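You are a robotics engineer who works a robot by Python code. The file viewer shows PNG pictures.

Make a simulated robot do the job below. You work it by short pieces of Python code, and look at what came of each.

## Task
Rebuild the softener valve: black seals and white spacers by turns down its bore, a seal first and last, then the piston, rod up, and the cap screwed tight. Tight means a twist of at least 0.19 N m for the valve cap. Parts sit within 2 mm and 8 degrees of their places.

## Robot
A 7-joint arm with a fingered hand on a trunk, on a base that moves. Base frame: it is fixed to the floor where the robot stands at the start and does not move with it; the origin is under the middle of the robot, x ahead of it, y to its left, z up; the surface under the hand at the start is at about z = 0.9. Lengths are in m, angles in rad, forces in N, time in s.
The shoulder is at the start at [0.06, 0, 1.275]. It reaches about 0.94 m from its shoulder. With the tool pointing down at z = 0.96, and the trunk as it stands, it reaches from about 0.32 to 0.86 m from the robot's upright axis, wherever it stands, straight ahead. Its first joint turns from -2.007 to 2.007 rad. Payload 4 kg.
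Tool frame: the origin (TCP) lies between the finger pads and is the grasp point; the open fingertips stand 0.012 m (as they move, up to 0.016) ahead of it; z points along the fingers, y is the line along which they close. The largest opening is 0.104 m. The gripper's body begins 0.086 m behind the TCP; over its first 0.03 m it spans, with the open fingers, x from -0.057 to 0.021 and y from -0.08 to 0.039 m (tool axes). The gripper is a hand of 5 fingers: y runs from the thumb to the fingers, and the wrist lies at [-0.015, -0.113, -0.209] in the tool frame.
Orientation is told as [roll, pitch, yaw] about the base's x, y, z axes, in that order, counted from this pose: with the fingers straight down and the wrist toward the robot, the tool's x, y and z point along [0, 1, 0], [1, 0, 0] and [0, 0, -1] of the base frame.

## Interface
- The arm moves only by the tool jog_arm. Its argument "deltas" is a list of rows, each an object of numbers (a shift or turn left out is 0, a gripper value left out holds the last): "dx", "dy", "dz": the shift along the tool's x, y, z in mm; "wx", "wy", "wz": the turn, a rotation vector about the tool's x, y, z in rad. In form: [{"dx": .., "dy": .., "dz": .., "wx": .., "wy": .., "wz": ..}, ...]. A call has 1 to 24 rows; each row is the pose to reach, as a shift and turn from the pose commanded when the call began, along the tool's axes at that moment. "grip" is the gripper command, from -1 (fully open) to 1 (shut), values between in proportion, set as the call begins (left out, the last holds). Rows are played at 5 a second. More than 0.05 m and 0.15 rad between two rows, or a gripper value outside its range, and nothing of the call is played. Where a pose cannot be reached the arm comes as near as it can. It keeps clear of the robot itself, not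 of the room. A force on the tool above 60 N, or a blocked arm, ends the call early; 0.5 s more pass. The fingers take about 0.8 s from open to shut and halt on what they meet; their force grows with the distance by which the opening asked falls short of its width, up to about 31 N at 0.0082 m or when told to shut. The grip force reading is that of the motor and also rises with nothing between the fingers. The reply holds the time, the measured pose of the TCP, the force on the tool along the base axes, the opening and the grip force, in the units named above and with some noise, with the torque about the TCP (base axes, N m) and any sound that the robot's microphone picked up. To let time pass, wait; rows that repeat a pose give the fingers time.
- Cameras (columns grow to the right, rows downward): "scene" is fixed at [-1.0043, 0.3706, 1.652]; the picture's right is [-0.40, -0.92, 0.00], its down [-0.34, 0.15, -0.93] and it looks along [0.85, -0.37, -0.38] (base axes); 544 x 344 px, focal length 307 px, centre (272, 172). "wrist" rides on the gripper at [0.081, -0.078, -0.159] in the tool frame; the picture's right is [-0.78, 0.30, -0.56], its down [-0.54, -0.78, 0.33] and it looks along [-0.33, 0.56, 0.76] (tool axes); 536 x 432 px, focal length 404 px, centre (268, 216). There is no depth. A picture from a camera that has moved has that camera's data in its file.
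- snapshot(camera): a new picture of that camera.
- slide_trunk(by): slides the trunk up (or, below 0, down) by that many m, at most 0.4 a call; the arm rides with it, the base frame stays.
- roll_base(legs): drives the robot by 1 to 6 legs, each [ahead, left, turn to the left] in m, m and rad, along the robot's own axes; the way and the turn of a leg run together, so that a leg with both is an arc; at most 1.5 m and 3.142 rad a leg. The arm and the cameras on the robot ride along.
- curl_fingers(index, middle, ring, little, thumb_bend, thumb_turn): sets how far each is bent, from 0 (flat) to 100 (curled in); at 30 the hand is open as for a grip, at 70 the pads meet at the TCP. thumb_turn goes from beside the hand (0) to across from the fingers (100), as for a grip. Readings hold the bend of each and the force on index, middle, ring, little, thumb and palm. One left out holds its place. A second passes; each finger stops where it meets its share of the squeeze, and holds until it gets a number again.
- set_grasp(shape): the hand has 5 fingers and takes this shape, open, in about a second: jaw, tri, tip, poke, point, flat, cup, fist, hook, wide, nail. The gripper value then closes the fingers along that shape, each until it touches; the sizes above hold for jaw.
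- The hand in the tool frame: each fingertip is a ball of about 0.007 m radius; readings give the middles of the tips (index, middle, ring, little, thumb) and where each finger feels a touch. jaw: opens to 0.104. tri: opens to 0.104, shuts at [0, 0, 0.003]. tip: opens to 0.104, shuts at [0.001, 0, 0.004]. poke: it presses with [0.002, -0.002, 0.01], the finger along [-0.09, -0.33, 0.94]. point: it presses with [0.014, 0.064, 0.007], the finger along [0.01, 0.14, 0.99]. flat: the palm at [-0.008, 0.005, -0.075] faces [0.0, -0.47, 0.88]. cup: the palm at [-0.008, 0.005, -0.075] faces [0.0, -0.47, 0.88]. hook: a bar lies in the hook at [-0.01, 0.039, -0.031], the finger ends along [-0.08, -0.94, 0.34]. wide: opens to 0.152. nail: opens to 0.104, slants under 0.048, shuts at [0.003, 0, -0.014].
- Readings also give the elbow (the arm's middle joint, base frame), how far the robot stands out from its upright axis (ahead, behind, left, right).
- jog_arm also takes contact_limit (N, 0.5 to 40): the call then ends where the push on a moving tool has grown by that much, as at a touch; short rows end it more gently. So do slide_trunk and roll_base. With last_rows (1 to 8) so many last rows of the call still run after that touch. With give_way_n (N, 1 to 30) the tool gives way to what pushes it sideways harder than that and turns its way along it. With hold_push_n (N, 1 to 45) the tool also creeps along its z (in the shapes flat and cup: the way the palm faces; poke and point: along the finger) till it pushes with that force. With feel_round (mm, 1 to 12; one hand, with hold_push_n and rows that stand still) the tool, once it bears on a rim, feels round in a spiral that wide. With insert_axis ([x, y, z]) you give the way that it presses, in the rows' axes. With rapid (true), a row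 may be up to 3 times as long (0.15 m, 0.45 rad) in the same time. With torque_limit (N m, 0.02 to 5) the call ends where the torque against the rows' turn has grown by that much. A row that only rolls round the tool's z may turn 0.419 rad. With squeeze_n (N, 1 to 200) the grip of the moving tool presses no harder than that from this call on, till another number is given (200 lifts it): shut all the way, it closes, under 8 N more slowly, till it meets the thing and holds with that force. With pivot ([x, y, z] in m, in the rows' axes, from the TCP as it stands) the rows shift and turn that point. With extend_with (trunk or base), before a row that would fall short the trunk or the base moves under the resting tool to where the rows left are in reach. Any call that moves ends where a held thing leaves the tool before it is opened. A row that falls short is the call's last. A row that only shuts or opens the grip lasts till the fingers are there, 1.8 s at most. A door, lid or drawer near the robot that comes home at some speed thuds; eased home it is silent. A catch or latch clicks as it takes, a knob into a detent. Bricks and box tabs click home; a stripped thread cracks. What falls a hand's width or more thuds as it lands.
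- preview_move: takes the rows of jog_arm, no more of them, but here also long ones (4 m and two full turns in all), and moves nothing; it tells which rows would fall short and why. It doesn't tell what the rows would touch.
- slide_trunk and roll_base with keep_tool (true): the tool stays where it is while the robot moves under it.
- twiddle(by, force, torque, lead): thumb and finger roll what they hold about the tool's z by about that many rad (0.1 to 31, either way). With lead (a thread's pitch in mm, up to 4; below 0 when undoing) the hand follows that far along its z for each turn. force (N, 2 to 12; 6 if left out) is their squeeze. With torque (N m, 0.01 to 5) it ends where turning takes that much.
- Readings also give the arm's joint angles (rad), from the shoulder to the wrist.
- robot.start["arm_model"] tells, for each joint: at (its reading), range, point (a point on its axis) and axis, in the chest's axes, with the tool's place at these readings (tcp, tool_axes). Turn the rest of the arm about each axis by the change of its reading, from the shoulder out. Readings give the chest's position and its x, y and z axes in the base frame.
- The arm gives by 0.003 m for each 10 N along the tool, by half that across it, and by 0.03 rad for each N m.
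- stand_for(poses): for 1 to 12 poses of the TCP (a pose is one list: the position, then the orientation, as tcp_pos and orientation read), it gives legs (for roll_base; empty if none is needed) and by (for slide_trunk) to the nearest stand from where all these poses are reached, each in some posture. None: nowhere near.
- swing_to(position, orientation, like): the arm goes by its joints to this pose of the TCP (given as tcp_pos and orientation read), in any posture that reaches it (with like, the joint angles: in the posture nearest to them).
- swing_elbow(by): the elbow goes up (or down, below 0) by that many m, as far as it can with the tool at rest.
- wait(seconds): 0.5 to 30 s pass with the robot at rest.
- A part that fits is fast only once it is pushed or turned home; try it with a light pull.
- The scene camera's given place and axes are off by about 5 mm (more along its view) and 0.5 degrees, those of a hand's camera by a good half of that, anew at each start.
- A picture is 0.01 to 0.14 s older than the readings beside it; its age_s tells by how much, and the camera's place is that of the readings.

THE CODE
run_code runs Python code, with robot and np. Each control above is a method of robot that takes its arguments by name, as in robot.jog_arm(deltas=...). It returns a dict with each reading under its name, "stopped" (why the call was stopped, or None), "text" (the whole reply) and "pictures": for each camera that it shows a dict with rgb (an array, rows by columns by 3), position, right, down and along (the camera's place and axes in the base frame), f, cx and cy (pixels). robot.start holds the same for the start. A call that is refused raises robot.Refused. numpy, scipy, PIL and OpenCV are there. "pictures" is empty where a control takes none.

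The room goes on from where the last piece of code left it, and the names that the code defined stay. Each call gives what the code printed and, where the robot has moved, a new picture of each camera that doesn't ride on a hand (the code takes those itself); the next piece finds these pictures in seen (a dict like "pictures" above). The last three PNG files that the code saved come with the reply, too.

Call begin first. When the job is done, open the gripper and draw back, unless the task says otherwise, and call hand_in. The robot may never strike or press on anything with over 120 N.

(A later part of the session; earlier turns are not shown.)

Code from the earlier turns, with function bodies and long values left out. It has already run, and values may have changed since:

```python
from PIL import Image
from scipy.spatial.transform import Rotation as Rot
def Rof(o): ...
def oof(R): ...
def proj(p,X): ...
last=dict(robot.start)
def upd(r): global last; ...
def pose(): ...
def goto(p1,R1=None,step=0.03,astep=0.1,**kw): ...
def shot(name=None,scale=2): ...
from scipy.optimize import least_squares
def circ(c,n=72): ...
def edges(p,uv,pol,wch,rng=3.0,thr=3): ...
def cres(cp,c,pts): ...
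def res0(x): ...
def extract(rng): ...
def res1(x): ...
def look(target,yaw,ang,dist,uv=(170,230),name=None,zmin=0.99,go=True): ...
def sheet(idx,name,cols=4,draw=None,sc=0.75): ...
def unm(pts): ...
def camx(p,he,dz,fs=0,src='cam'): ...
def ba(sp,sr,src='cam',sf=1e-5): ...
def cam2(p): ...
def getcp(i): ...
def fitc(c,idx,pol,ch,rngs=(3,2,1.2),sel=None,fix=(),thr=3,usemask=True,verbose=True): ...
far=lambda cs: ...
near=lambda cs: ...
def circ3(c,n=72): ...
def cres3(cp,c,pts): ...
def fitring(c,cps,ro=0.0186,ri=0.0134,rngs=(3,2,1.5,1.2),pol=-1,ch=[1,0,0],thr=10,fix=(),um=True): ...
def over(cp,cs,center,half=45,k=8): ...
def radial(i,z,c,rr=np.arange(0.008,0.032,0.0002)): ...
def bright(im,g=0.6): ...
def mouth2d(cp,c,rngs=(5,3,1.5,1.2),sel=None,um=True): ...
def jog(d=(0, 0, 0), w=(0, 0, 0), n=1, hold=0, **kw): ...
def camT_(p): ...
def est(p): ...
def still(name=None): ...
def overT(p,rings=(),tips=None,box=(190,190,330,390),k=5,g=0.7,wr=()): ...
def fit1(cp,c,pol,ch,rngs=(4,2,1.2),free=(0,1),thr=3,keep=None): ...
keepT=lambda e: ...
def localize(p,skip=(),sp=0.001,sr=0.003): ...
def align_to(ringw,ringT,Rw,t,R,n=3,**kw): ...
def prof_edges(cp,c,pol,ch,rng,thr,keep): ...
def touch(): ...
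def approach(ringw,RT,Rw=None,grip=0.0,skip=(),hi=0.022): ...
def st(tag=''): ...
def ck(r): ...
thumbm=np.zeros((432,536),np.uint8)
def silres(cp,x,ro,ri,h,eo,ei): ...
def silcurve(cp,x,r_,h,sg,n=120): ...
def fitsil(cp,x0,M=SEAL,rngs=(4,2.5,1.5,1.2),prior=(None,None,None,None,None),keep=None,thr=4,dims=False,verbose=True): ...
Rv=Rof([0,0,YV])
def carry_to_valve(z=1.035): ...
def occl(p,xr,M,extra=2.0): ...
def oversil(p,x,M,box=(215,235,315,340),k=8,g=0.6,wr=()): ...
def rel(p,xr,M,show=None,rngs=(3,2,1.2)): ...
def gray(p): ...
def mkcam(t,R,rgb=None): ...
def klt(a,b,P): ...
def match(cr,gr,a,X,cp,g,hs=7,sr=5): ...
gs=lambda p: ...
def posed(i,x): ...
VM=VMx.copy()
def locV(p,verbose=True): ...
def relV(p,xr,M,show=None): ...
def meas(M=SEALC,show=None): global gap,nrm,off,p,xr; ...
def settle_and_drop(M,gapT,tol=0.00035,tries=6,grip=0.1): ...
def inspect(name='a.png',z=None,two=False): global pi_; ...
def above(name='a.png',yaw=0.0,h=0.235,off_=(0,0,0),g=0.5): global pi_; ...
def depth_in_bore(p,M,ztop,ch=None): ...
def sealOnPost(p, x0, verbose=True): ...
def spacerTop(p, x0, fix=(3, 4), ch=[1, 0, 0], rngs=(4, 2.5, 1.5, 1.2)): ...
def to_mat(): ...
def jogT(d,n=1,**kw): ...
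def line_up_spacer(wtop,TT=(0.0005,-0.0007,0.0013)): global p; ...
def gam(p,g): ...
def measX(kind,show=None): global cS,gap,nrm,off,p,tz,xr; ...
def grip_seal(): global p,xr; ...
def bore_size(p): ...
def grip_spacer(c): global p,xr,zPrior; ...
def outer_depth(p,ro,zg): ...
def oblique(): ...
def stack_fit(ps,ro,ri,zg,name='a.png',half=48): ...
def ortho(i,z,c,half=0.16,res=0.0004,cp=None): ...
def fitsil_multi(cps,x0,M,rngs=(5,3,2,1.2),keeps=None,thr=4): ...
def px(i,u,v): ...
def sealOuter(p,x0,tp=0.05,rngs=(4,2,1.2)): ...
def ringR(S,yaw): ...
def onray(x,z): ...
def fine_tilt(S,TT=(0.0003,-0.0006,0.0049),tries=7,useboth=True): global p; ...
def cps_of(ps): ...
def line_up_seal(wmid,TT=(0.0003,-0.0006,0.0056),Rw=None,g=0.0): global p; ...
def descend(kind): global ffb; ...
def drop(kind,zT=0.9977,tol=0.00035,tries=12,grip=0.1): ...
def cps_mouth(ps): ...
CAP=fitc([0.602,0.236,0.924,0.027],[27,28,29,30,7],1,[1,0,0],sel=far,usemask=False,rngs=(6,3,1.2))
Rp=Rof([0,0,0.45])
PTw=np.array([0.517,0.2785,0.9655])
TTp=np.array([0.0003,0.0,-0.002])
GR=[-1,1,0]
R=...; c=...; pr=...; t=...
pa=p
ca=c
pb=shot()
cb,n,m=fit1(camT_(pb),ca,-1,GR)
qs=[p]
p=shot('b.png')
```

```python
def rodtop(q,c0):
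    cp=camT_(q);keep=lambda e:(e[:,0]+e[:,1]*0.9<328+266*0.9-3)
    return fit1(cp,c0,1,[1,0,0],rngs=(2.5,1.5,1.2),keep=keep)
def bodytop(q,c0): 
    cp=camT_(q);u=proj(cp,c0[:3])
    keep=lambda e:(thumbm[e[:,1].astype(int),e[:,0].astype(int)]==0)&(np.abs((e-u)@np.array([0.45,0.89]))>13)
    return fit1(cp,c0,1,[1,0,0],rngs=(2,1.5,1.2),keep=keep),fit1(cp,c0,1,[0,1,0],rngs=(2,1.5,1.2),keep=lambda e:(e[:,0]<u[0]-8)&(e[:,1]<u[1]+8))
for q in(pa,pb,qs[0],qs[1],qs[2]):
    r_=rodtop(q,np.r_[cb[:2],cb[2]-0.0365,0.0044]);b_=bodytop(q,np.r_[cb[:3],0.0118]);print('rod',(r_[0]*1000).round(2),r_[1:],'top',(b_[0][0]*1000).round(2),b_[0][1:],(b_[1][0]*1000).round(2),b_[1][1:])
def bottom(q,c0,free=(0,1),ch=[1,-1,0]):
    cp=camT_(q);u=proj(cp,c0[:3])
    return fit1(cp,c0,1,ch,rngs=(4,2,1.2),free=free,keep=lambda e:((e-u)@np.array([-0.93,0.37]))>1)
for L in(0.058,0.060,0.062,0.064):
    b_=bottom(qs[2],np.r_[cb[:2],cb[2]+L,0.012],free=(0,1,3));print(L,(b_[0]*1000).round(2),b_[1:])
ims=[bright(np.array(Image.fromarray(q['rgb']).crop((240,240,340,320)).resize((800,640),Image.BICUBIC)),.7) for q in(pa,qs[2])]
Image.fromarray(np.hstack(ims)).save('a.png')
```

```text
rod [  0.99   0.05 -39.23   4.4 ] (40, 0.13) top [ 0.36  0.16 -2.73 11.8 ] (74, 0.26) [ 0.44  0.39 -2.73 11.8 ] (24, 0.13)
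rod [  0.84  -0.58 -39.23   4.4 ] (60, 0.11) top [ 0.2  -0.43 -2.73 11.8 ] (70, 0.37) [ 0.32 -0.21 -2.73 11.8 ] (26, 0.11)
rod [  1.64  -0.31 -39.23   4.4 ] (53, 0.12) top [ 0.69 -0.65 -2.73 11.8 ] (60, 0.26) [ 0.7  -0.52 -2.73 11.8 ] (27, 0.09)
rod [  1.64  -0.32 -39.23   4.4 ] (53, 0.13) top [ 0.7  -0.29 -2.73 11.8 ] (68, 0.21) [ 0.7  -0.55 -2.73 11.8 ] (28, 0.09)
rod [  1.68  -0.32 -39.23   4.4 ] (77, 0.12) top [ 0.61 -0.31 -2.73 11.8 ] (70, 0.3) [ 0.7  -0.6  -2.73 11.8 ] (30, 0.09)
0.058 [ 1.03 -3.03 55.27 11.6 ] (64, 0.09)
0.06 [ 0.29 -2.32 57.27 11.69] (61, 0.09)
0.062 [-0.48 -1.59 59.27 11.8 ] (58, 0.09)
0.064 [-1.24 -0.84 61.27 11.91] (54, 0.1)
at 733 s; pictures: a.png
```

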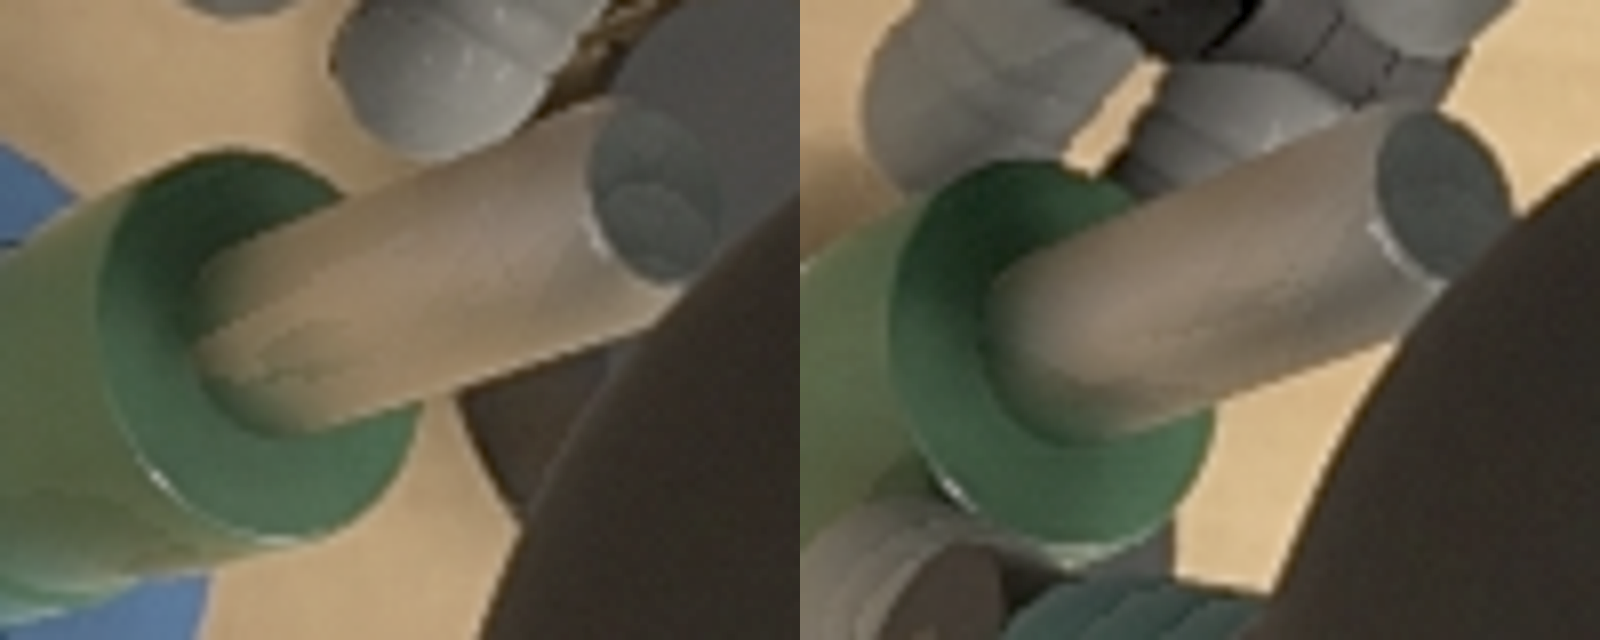

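```python
import inspect
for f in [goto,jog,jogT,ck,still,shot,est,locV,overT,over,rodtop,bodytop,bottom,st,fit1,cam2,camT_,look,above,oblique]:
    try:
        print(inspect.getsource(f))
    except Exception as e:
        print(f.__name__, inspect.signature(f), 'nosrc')
print(pose())
p=still('a')
st('now')
```

```text
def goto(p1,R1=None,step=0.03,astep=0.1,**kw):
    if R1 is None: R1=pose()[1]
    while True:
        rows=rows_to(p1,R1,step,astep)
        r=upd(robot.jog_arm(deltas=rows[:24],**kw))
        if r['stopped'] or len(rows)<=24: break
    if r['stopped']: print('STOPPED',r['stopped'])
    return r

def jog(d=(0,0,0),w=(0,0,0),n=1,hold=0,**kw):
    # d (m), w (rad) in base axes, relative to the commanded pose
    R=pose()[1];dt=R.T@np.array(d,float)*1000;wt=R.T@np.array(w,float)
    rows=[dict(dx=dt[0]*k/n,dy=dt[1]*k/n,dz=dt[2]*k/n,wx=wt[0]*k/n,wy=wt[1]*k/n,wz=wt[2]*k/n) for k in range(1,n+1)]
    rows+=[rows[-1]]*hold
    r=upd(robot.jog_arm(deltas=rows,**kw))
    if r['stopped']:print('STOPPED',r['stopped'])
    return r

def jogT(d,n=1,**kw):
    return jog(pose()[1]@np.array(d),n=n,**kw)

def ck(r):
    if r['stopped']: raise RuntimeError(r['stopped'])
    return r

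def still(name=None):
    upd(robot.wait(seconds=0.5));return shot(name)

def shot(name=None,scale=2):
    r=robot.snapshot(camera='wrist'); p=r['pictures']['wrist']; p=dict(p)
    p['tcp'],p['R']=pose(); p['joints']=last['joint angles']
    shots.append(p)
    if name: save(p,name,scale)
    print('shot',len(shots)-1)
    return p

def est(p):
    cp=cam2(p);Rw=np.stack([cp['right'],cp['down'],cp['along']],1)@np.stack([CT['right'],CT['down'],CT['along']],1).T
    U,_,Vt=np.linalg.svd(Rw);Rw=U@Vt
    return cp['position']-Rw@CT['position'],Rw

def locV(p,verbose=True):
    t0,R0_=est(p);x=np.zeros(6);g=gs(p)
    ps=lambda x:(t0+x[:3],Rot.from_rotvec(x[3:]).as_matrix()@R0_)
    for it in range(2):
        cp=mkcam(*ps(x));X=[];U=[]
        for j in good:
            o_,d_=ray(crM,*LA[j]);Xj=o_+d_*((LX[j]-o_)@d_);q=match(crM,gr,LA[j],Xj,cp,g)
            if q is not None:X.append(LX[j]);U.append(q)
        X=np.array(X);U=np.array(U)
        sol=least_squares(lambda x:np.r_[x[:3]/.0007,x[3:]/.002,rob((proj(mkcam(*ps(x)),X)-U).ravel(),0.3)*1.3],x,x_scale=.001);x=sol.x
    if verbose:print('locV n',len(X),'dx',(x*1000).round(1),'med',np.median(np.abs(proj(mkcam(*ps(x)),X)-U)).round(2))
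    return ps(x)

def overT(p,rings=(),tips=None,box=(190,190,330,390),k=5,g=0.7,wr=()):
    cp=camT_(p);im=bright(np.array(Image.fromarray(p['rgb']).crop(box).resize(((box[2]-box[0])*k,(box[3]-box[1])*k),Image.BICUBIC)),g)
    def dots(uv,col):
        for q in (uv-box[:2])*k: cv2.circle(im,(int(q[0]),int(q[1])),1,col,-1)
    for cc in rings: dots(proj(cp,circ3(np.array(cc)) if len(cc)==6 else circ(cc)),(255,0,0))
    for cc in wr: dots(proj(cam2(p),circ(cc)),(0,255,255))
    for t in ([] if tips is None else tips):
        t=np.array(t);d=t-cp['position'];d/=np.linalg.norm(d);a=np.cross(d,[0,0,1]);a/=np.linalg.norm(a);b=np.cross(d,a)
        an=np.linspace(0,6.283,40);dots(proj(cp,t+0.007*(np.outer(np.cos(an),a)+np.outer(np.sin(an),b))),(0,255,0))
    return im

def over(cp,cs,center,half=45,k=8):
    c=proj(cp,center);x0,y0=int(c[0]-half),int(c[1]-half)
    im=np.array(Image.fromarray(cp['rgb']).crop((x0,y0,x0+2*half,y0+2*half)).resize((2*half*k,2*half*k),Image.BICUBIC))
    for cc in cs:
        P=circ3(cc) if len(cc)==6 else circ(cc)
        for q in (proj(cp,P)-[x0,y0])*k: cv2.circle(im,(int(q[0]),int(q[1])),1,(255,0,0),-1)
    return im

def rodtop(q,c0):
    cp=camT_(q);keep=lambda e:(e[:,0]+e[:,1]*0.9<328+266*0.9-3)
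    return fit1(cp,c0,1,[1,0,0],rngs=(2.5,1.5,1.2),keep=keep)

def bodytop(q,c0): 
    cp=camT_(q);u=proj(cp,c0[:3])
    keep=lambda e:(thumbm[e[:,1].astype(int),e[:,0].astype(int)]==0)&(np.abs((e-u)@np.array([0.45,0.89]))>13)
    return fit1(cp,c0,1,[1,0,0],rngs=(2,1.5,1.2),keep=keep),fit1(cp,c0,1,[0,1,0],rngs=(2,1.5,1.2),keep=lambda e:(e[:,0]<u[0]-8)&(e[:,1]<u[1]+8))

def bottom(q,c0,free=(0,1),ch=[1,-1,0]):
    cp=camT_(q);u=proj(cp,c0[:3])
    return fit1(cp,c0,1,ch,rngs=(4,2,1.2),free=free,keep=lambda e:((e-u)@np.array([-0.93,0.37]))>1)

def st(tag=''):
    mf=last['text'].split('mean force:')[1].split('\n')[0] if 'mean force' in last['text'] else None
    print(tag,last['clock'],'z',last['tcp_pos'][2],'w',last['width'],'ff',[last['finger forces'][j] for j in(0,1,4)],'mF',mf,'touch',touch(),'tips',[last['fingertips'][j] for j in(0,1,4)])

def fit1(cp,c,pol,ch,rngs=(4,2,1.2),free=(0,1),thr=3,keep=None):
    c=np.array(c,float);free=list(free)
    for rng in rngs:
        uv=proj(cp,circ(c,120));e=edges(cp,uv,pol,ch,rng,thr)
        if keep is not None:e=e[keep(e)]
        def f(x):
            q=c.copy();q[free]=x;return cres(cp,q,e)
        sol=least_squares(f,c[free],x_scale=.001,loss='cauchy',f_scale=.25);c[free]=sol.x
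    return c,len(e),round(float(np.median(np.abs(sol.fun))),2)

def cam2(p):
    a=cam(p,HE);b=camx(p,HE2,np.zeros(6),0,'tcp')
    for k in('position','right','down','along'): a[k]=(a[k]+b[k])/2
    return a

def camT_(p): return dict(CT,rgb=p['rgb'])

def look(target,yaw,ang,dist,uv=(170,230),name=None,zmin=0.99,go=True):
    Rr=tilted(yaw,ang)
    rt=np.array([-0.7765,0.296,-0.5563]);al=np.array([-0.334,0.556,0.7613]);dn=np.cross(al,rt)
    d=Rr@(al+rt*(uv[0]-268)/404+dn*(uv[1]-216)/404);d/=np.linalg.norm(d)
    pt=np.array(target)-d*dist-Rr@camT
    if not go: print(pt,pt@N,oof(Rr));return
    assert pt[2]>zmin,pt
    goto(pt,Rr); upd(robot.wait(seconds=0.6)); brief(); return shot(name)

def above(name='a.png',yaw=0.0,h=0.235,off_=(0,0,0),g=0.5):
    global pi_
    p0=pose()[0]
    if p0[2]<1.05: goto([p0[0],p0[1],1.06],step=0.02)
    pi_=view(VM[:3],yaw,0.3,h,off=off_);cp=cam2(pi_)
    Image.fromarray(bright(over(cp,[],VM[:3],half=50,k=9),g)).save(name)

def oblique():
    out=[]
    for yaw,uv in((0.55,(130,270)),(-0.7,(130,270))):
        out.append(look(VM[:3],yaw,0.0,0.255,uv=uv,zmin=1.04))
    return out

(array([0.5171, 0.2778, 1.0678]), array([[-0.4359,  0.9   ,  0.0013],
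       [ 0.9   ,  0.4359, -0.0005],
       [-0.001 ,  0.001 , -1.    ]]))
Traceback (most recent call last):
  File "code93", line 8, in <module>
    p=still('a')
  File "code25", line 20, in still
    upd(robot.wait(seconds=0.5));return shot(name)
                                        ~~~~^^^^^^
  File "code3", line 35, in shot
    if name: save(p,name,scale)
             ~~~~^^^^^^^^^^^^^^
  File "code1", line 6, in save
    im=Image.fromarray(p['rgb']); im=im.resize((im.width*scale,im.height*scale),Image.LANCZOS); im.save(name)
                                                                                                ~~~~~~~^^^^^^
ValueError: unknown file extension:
at 733 s; pictures: scene
```

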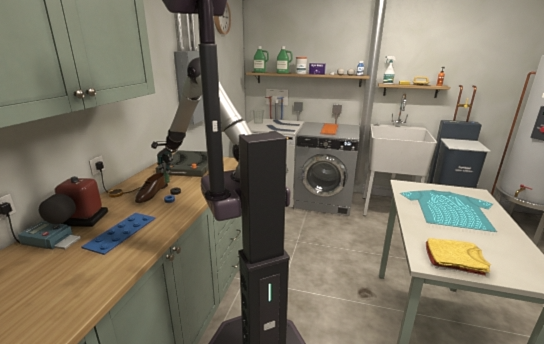

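```python
p=still('a.png')
st('now')
print(cb, Rv, VM)
print(last['text'])
```

```text
shot 246
now 733.6 z 1.0679 w 0.0173 ff [3.3, 3.7, 6.2] mF  [-0.26, 0.22, -1.63] touch  [[0.0055, 0.0094, 0.0037], [-0.0076, 0.01, 0.0038], -, -, [-0.0001, -0.0136, 0.0038]] tips [[0.0086, 0.0141, 0.0039], [-0.0091, 0.0132, 0.0044], [-0.0008, -0.0192, 0.0033]]
[ 0.0006 -0.0007 -0.0027  0.0121] [[ 0.  1.  0.]
 [ 1.  0.  0.]
 [ 0.  0. -1.]] [ 0.6999 -0.0002  0.9843  0.02  ]
clock: 733.6
tcp_pos: [0.5171, 0.2778, 1.0679]
orientation: [-0.001, -0.001, 0.451]
wrist_force: [0.2, 1.0, -0.9]
mean force: [-0.26, 0.22, -1.63]
moment: [-0.02, 0.0, -0.01]
width: 0.0173
grasp_force: 7.2
shape: tri
bend: [64.0, 65.0, 100.0, 100.0, 62.0, 100.0]
finger forces: [3.3, 3.7, 0.0, 0.0, 6.2, 0.0]
fingertips: [[0.0086, 0.0141, 0.0039], [-0.0091, 0.0132, 0.0044], [-0.0243, -0.0039, -0.0662], [-0.0371, -0.0045, -0.0709], [-0.0008, -0.0192, 0.0033]]
touch: [[0.0055, 0.0094, 0.0037], [-0.0076, 0.01, 0.0038], -, -, [-0.0001, -0.0136, 0.0038]]
joint angles: [-0.611, 0.644, -0.094, 1.864, 0.469, -0.012, -0.367]
elbow: [0.2294, 0.119, 1.5559]
trunk travel left (down, up): [-0.86, 0.13]
robot x, y, heading: [0.0003, 0.0018, -0.003]
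stands out: [0.572, 0.276, 0.316, 0.276]
chest position: [0.0011, 0.0015, 1.2797]
chest axes: [[1.0, 0.0, -0.0014], [0.0, 1.0, -0.0016], [0.0014, 0.0016, 1.0]]
at 734 s; pictures: scene, a.png
```

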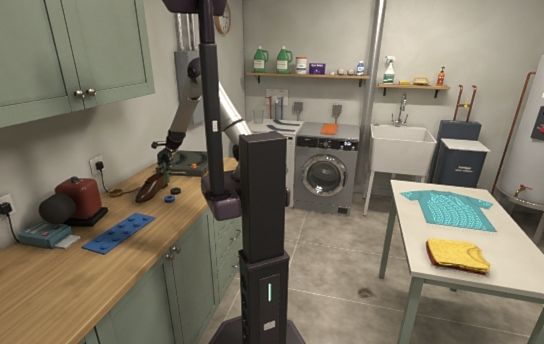

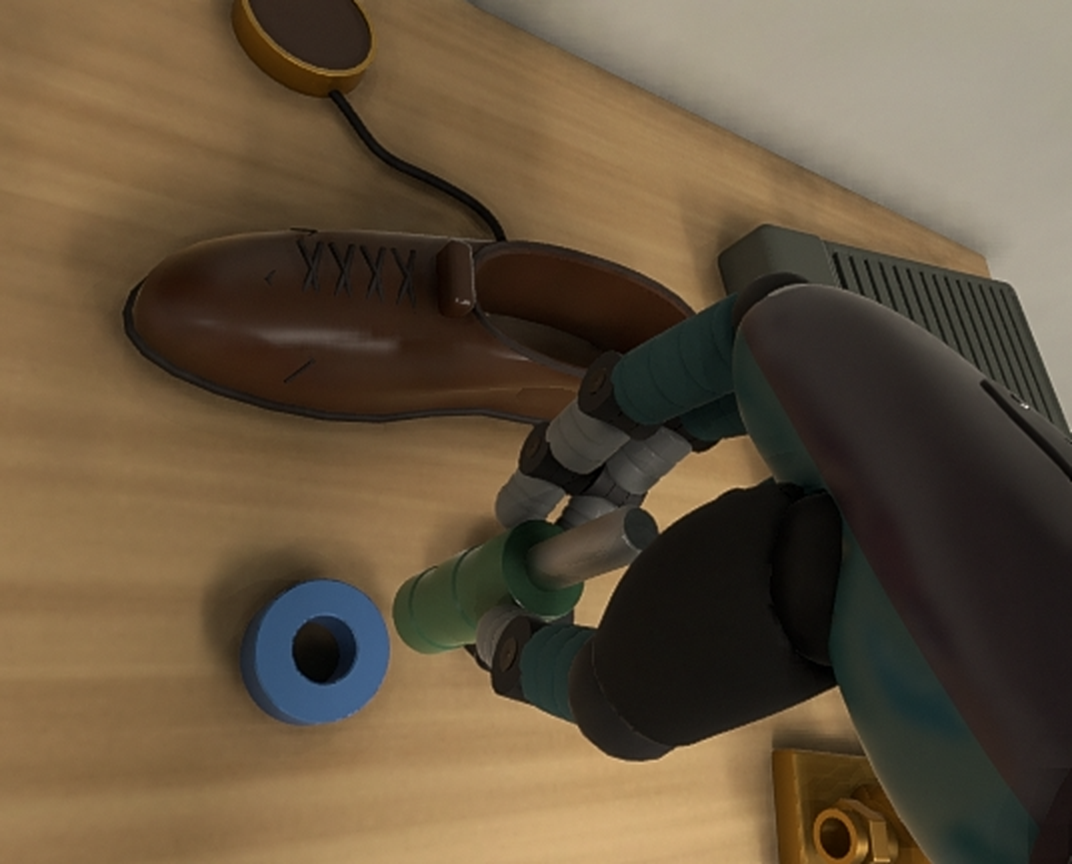

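```python
ck(goto([0.52,0.27,1.08],step=0.01))
ck(goto([VM[0]+0.0015,VM[1]+0.0003,1.08],Rv,step=0.018,astep=0.04))
ck(goto([VM[0]+0.0015,VM[1]+0.0003,1.06],Rv,step=0.007))
p=still('a.png');st('over')
t,R=locV(p);print(t,oof(R),pose()[0],oof(pose()[1]))
b=bottom(p,np.array([-0.0003,-0.0017,0.061,0.012]));print(b)
print(bodytop(p,cb))
Image.fromarray(overT(p,rings=[cb,b[0]],wr=[VM],box=(160,220,350,380),k=5)).save('b.png')
```

```text
shot 247
over 740.3 z 1.0606 w 0.0173 ff [3.2, 3.6, 6.1] mF  [0.21, -0.14, -1.77] touch  [[0.006, 0.01, 0.0039], [-0.0068, 0.0105, 0.0036], -, -, [-0.0008, -0.0132, 0.0031]] tips [[0.0086, 0.0141, 0.0039], [-0.0091, 0.0132, 0.0044], [-0.0008, -0.0192, 0.0033]]
locV n 62 dx [-0.5 -0.3 -0.1 -0.9 -0.3 -0.1] med 0.08
[0.7017 0.0004 1.0605] [ 0.001  -0.0068 -0.0029] [ 0.7025 -0.0002  1.0606] [ 0.001 -0.008 -0.004]
(array([-0.001 , -0.0014,  0.061 ,  0.012 ]), 49, 0.11)
((array([ 0.0006, -0.0009, -0.0027,  0.0121]), 59, 0.21), (array([ 0.0004, -0.0006, -0.0027,  0.0121]), 31, 0.11))
at 740 s; pictures: scene, a.png, b.png
```

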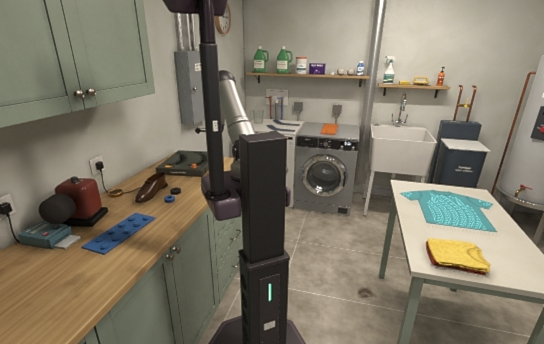

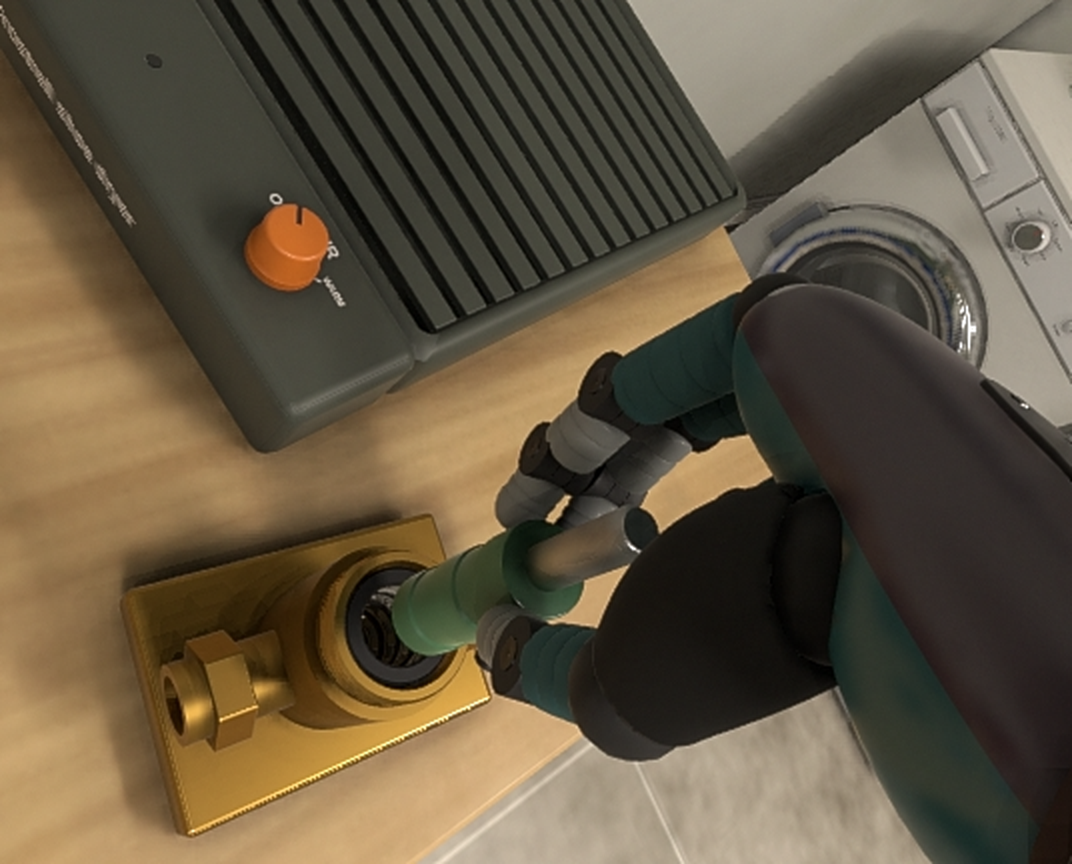

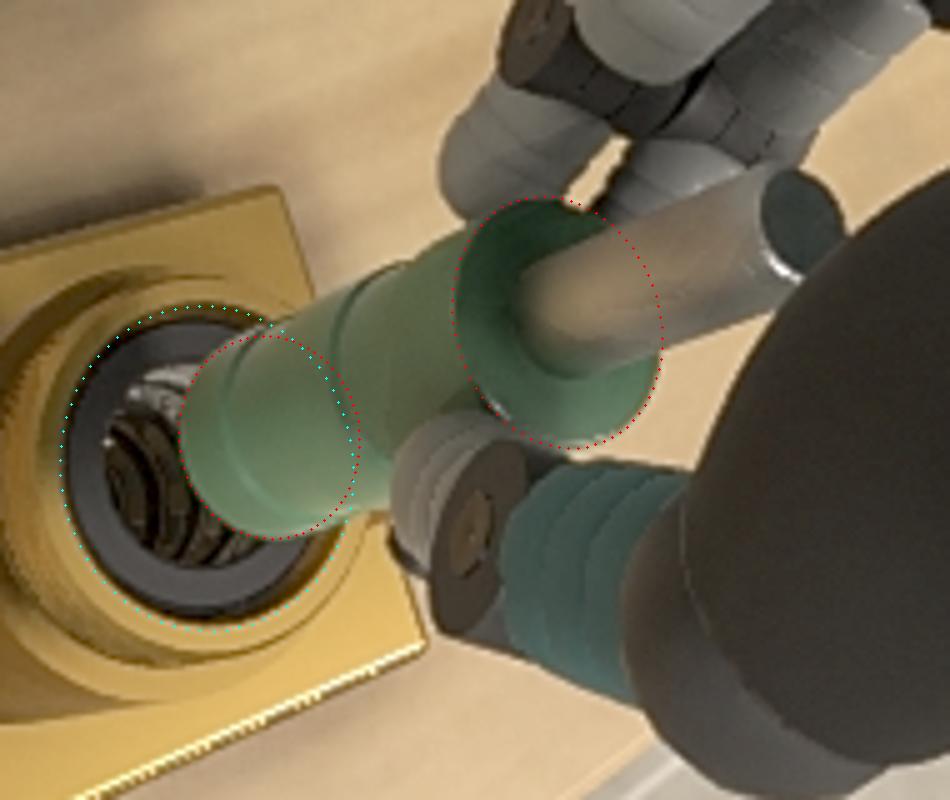

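```python
pb=np.array([-0.0005,-0.0016,0.060]);pt_=np.array([0.0005,-0.0007,-0.0027])
a_=(pb-pt_)/np.linalg.norm(pb-pt_)
Rpis=Rv@Rot.from_rotvec(np.cross(a_,[0,0,1])).as_matrix()
print(Rpis@a_,oof(Rpis))
def alignP(zb,n=3):
    for k in range(n):
        p=still();t,R=locV(p,False)
        w=Rot.from_matrix(Rpis@R.T).as_rotvec()
        tgt=np.array([VM[0],VM[1],zb])-Rpis@pb
        print('bottom',((t+R@pb-[VM[0],VM[1],0])*1000).round(1),'axis',(R@a_).round(3),'d',((tgt-t)*1000).round(1),'w',w.round(3))
        if np.linalg.norm((t+R@pb-[VM[0],VM[1],zb])[:2])<0.0003 and abs((t+R@pb)[2]-zb)<0.001 and np.linalg.norm(w)<0.006: break
        ck(jog(tgt-t,w,n=3,hold=1,contact_limit=4))
    return p
p=alignP(0.988,4)
p=still();t,R=locV(p);print((t+R@pb).round(4),(R@a_).round(3))
Image.fromarray(overT(p,rings=[cb,b[0]],wr=[VM],box=(160,220,350,380),k=5)).save('b.png')
```

```text
[-0. -0. -1.] [ 0.0159 -0.0144 -0.0001]
shot 248
bottom [   0.6    0.1 1000.5] axis [-0.008 -0.015 -1.   ] d [ -1.   -1.  -12.5] w [ 0.015 -0.008  0.003]
shot 249
bottom [ -1.6  -0.3 987.3] axis [-0.004 -0.001 -1.   ] d [1.4 0.2 0.7] w [ 0.001 -0.004 -0.006]
shot 250
bottom [  0.1   0.4 987.8] axis [-0.004 -0.002 -1.   ] d [-0.3 -0.5  0.2] w [ 0.002 -0.004  0.003]
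shot 251
bottom [  1.    0.  987.8] axis [ 0.006  0.002 -1.   ] d [-0.7  0.1  0.2] w [-0.002  0.006  0.003]
shot 252
locV n 62 dx [ 0.3 -0.3  0.8 -0.3 -0.1  1.2] med 0.08
[ 0.6994 -0.0005  0.9884] [-0.001  0.004 -1.   ]
at 748 s; pictures: scene, b.png
```

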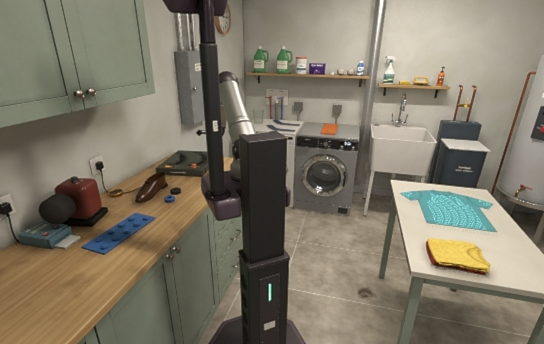

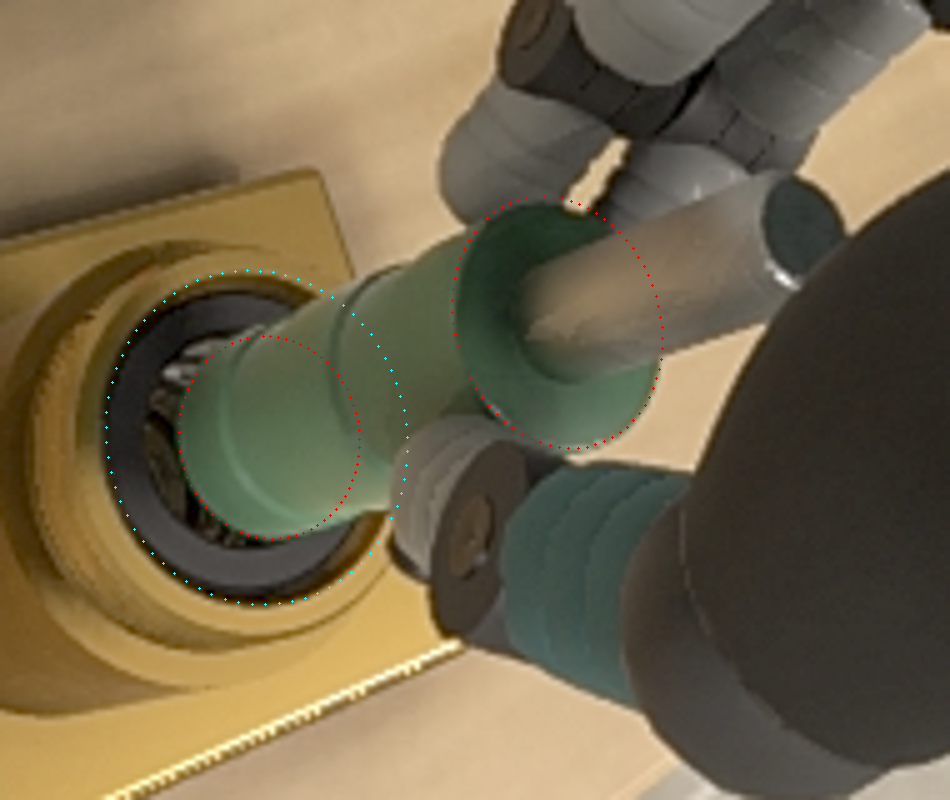

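```python
print(bodytop(p,cb),bottom(p,np.array([-0.0003,-0.0017,0.060,0.012])))
st('before')
r=jog([0.0003,0.0002,-0.012],n=12,hold=2,contact_limit=2.5)
p=still();st('after');t,R=locV(p);print((t+R@pb).round(4),(R@a_).round(3))
print(bodytop(p,cb))
Image.fromarray(overT(p,rings=[cb,b[0]],wr=[VM],box=(160,220,350,380),k=5)).save('b.png')
```

```text
((array([ 0.0005, -0.0013, -0.0027,  0.0121]), 56, 0.18), (array([ 0.0002, -0.0009, -0.0027,  0.0121]), 30, 0.19)) (array([-0.0004, -0.0018,  0.06  ,  0.012 ]), 58, 0.1)
before 748.1 z 1.0471 w 0.017 ff [3.7, 3.7, 6.3] mF  [0.23, 0.0, -1.5] touch  [[0.0059, 0.0087, 0.0045], [-0.0063, 0.009, 0.0038], -, -, [0.0001, -0.0132, 0.0032]] tips [[0.0076, 0.0136, 0.0038], [-0.0091, 0.0132, 0.0044], [-0.0003, -0.0188, 0.0021]]
shot 253
after 751.6 z 1.036 w 0.017 ff [3.8, 3.6, 6.4] mF  [-0.4, -0.07, -1.49] touch  [[0.0057, 0.0088, 0.0049], [-0.0072, 0.0083, 0.0041], -, -, [-0.0001, -0.0128, 0.0036]] tips [[0.0076, 0.0136, 0.0038], [-0.0091, 0.0132, 0.0044], [-0.0003, -0.0188, 0.0021]]
locV n 66 dx [-0.4 -0.5  0.4 -1.2  0.9  1.2] med 0.09
[0.7001 0.0004 0.9762] [-0.002  0.003 -1.   ]
((array([ 0.0005, -0.0013, -0.0027,  0.0121]), 58, 0.2), (array([ 0.0002, -0.0009, -0.0027,  0.0121]), 30, 0.15))
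at 752 s; pictures: scene, b.png
```

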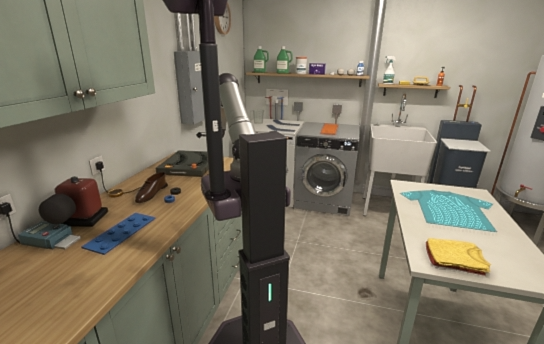

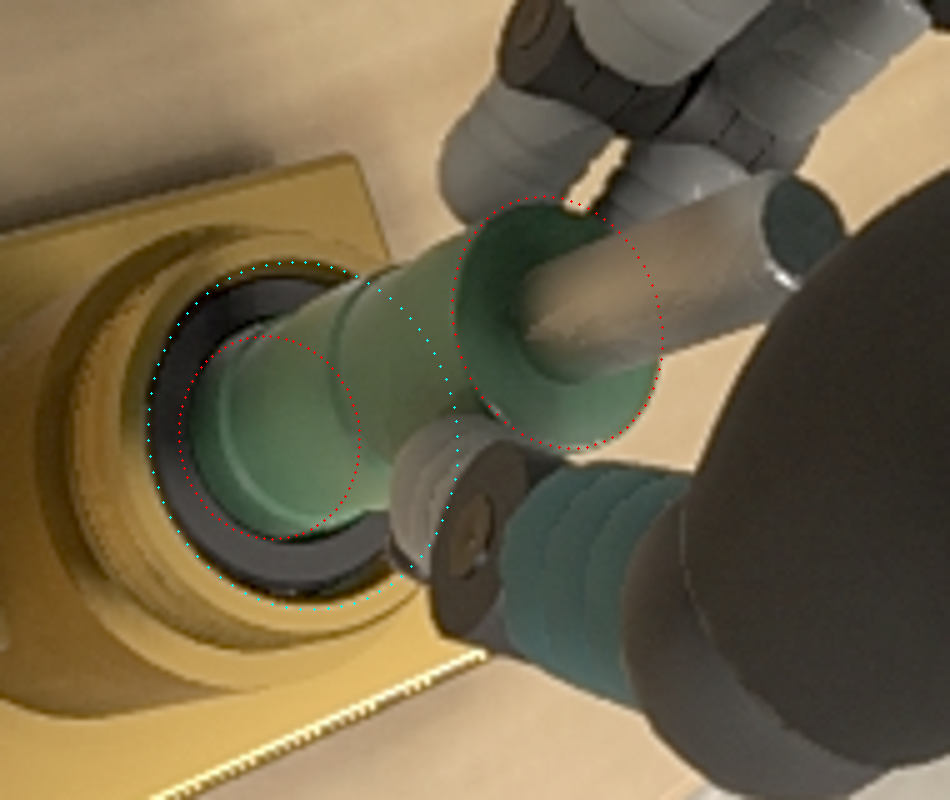

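```python
for k in range(3):
    dz=max(-0.013,0.9995-t[2])
    e=(VM[:2]-(t+R@pb)[:2])*0.6
    r=jog([e[0],e[1],dz],n=10,hold=2,contact_limit=2.5)
    p=still();st('after');t,R=locV(p);print((t+R@pb).round(4),(R@a_).round(3),t)
    print(bodytop(p,cb)[0])
    if r['stopped']:break
Image.fromarray(overT(p,rings=[cb],wr=[VM],box=(160,220,350,380),k=5)).save('b.png')
```

```text
shot 254
after 754.7 z 1.0242 w 0.017 ff [3.6, 3.6, 6.4] mF  [0.09, -0.25, -1.49] touch  [[0.0056, 0.0092, 0.0041], [-0.007, 0.0089, 0.0037], -, -, [-0.0003, -0.0129, 0.0034]] tips [[0.0076, 0.0136, 0.0038], [-0.0091, 0.0132, 0.0044], [-0.0003, -0.0188, 0.0021]]
locV n 62 dx [-0.2  0.  -0.3 -0.1  0.8  0.7] med 0.08
[0.6996 0.0001 0.9631] [-0.002  0.003 -1.   ] [ 0.7004 -0.0006  1.0231]
(array([ 0.0005, -0.0013, -0.0027,  0.0121]), 57, 0.19)
shot 255
after 757.9 z 1.0102 w 0.017 ff [3.7, 3.8, 6.4] mF  [0.12, 0.08, -1.54] touch  [[0.0058, 0.0091, 0.0038], [-0.0072, 0.0078, 0.0043], -, -, [0.0005, -0.0126, 0.0034]] tips [[0.0076, 0.0136, 0.0038], [-0.0091, 0.0132, 0.0044], [-0.0003, -0.0188, 0.0021]]
locV n 62 dx [-0.5 -0.7  0.6 -0.2  0.8  0.7] med 0.07
[0.6992 0.0005 0.9502] [-0.001  0.003 -1.   ] [ 0.7    -0.0001  1.0102]
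(array([ 0.0005, -0.0014, -0.0027,  0.0121]), 62, 0.21)
STOPPED stopped in row 12: the force on the tool changed by as much as was asked; the commanded pose now lies on the row's line, as far along as the tool got
shot 256
after 761.5 z 1.0021 w 0.0077 ff [2.1, 1.4, 4.1] mF  [-1.2, 0.1, 1.22] touch  [[0.0046, 0.0042, 0.0034], [-0.004, 0.0038, 0.0032], -, -, [0.0004, -0.0057, 0.002]] tips [[0.0072, 0.0095, 0.0036], [-0.0093, 0.0078, 0.0031], [0.0008, -0.0102, 0.0024]]
locV n 62 dx [-0.1  0.3 -0.4  0.9  0.4  1. ] med 0.07
[0.6998 0.     0.9414] [-0.001  0.003 -1.   ] [ 0.7006 -0.0006  1.0014]
(array([ 0.0007, -0.0004, -0.0027,  0.0121]), 15, 0.33)
at 762 s; pictures: scene, b.png
```

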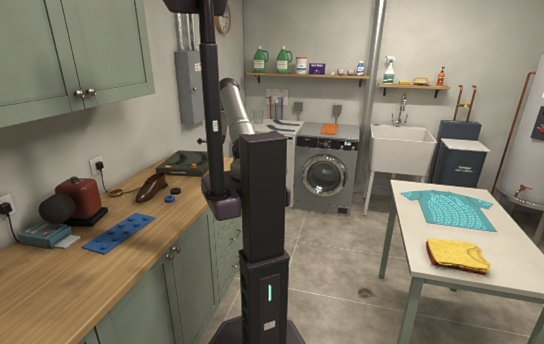

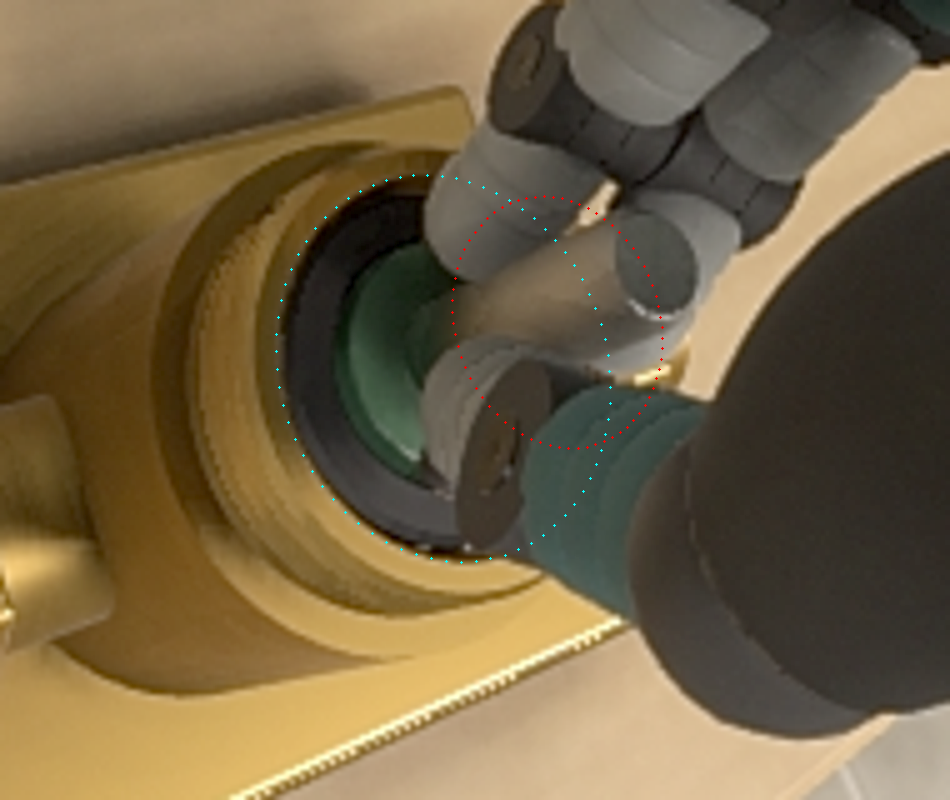

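```python
print(last['text'])
cp=mkcam(t,R,p['rgb'])
for z in (0.980,0.982,0.984,0.986,0.988):
    u=proj(cp,[VM[0],VM[1],z])
    print(z,fit1(cp,[VM[0],VM[1],z,0.0121],1,[-1,1,0],rngs=(3,2,1.2),keep=lambda e:e[:,0]<u[0]-8))
upd(robot.jog_arm(deltas=[dict(dx=0)]*4,grip=0.45));st('open')
p=still();t,R=locV(p)
Image.fromarray(overT(p,wr=[VM],box=(160,220,350,380),k=5)).save('b.png')
```

```text
clock: 761.5
tcp_pos: [0.701, 0.0002, 1.0021]
orientation: [0.017, -0.014, 0.004]
wrist_force: [-2.2, 0.1, 0.7]
mean force: [-1.2, 0.1, 1.22]
moment: [0.02, -0.03, 0.01]
width: 0.0077
grasp_force: 6.5
shape: tri
bend: [70.0, 70.0, 100.0, 100.0, 67.0, 100.0]
finger forces: [2.1, 1.4, 0.1, 0.0, 4.1, 0.0]
fingertips: [[0.0072, 0.0095, 0.0036], [-0.0093, 0.0078, 0.0031], [-0.0261, -0.0046, -0.0655], [-0.0371, -0.0045, -0.0709], [0.0008, -0.0102, 0.0024]]
touch: [[0.0046, 0.0042, 0.0034], [-0.004, 0.0038, 0.0032], -, -, [0.0004, -0.0057, 0.002]]
joint angles: [0.058, 0.986, 0.026, 1.433, 0.405, 0.068, -0.442]
elbow: [0.3537, -0.0145, 1.4719]
trunk travel left (down, up): [-0.86, 0.13]
robot x, y, heading: [0.0003, 0.0018, -0.003]
stands out: [0.75, 0.276, 0.276, 0.276]
chest position: [0.0018, -0.0, 1.2784]
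chest axes: [[1.0, 0.0, -0.0018], [0.0, 1.0, -0.0006], [0.0018, 0.0006, 1.0]]
0.98 (array([ 0.6999, -0.0002,  0.98  ,  0.0121]), 0, nan)
0.982 (array([ 0.6999, -0.0002,  0.982 ,  0.0121]), 0, nan)
0.984 (array([ 0.6999, -0.0002,  0.984 ,  0.0121]), 0, nan)
0.986 (array([ 0.6995, -0.0001,  0.986 ,  0.0121]), 1, 0.0)
0.988 (array([ 0.6908, -0.0101,  0.988 ,  0.0121]), 8, 0.2)
open 763.3 z 0.9995 w 0.0315 ff [0.0, 0.0, 0.1] mF  [-0.34, -0.09, 0.25] touch None tips [[0.0091, 0.0211, 0.004], [-0.0087, 0.0206, 0.0038], [-0.0004, -0.022, 0.002]]
shot 257
locV n 61 dx [ 0.5 -0.   0.8  0.5  0.2  1.2] med 0.08
at 764 s; pictures: scene, b.png
```

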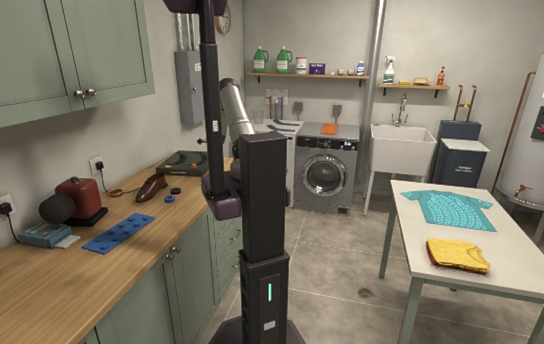

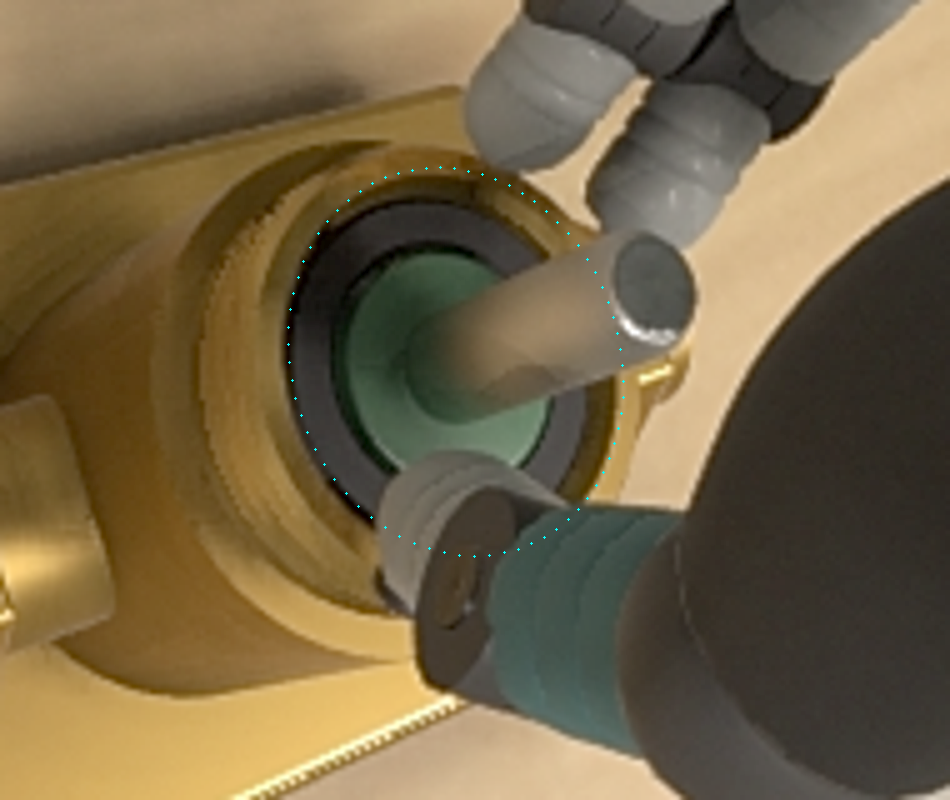

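```python
ck(jog([0,0,0.065],n=8,contact_limit=4))
ck(goto([0.70,0,1.075],Rv))
p1=look(VM[:3],0.0,0.3,0.25,uv=(150,230),zmin=1.045)
p2=look(VM[:3],0.55,0.0,0.255,uv=(130,270),zmin=1.04)
p3=look(VM[:3],-0.7,0.0,0.255,uv=(130,270),zmin=1.04)
ims=[bright(over(cam2(q),[],VM[:3]+[0,0,0.01],half=60,k=5),0.7) for q in(p1,p2,p3)]
Image.fromarray(np.concatenate(ims,1)).save('b.png')
```

```text
t 769.8 pos [0.688, -0.0598, 1.0461] ori [0.151, 0.261, 0.021] F [0.3, 0.3, 0.9] M [0.02, 0.01, -0.01] w 0.0315 gf 0.0 ff [0.0, 0.0, 0.0, 0.1, 0.0, 0.1] stop None
shot 258
t 772.4 pos [0.718, -0.0462, 1.0648] ori [0.0, -0.003, 0.541] F [-0.2, 0.7, -0.2] M [0.03, -0.01, -0.04] w 0.0315 gf 0.0 ff [0.0, 0.0, 0.1, 0.0, 0.1, 0.0] stop None
shot 259
t 776.4 pos [0.6655, -0.0326, 1.064] ori [-0.005, 0.003, -0.696] F [0.7, -0.4, -0.4] M [-0.01, 0.0, 0.0] w 0.0315 gf 0.0 ff [0.1, 0.1, 0.1, 0.1, 0.0, 0.1] stop None
shot 260
at 776 s; pictures: scene, b.png
```

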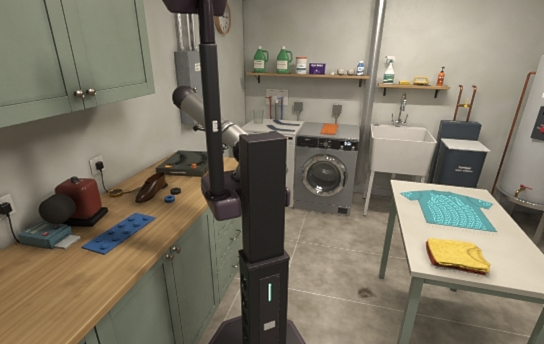

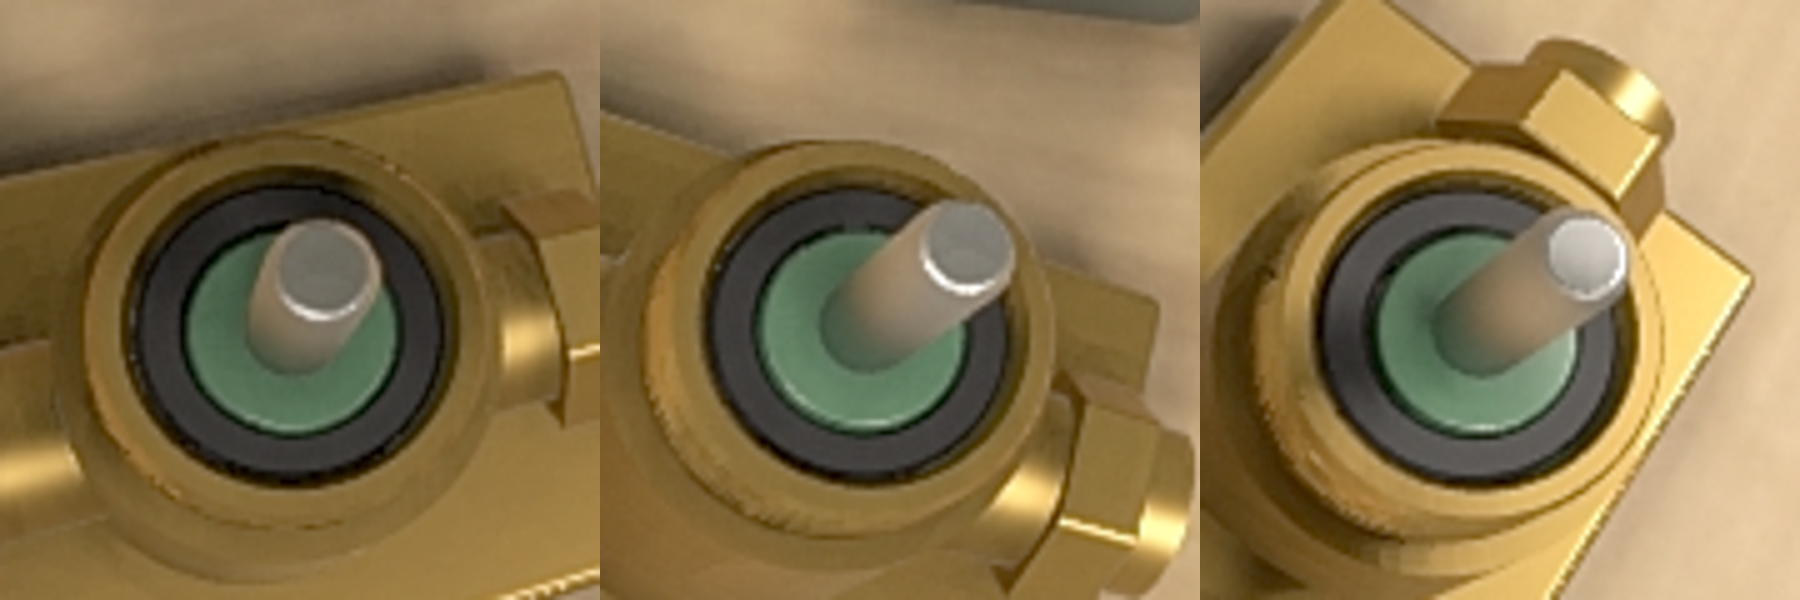

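```python
cps=[cam2(q) for q in (p1,p2,p3)]
def multi(cps,c,pol,ch,rngs=(3,2,1.2),free=(0,1,2,3),thr=3,keep=None):
    c=np.array(c,float);free=list(free)
    for rng in rngs:
        es=[edges(cp,proj(cp,circ(c,120)),pol,ch,rng,thr) for cp in cps]
        def f(x):
            q=c.copy();q[free]=x;return np.concatenate([cres(cp,q,e) for cp,e in zip(cps,es) if len(e)])
        sol=least_squares(f,c[free],x_scale=.001,loss='cauchy',f_scale=.25);c[free]=sol.x
    return c,[len(e) for e in es],round(float(np.median(np.abs(sol.fun))),2)
for pol in (1,-1):
    print('body',pol,multi(cps,[VM[0],VM[1],0.982,0.012],pol,[0,1,0]))
print(CAP)
```

```text
body 1 (array([0.6998, 0.0005, 0.9839, 0.0123]), [65, 29, 71], 0.26)
body -1 (array([ 0.6987, -0.0009,  0.9837,  0.0121]), [101, 52, 99], 0.12)
[0.6022 0.2357 0.9193 0.0277]
at 776 s; pictures: none, as the robot has not moved
```

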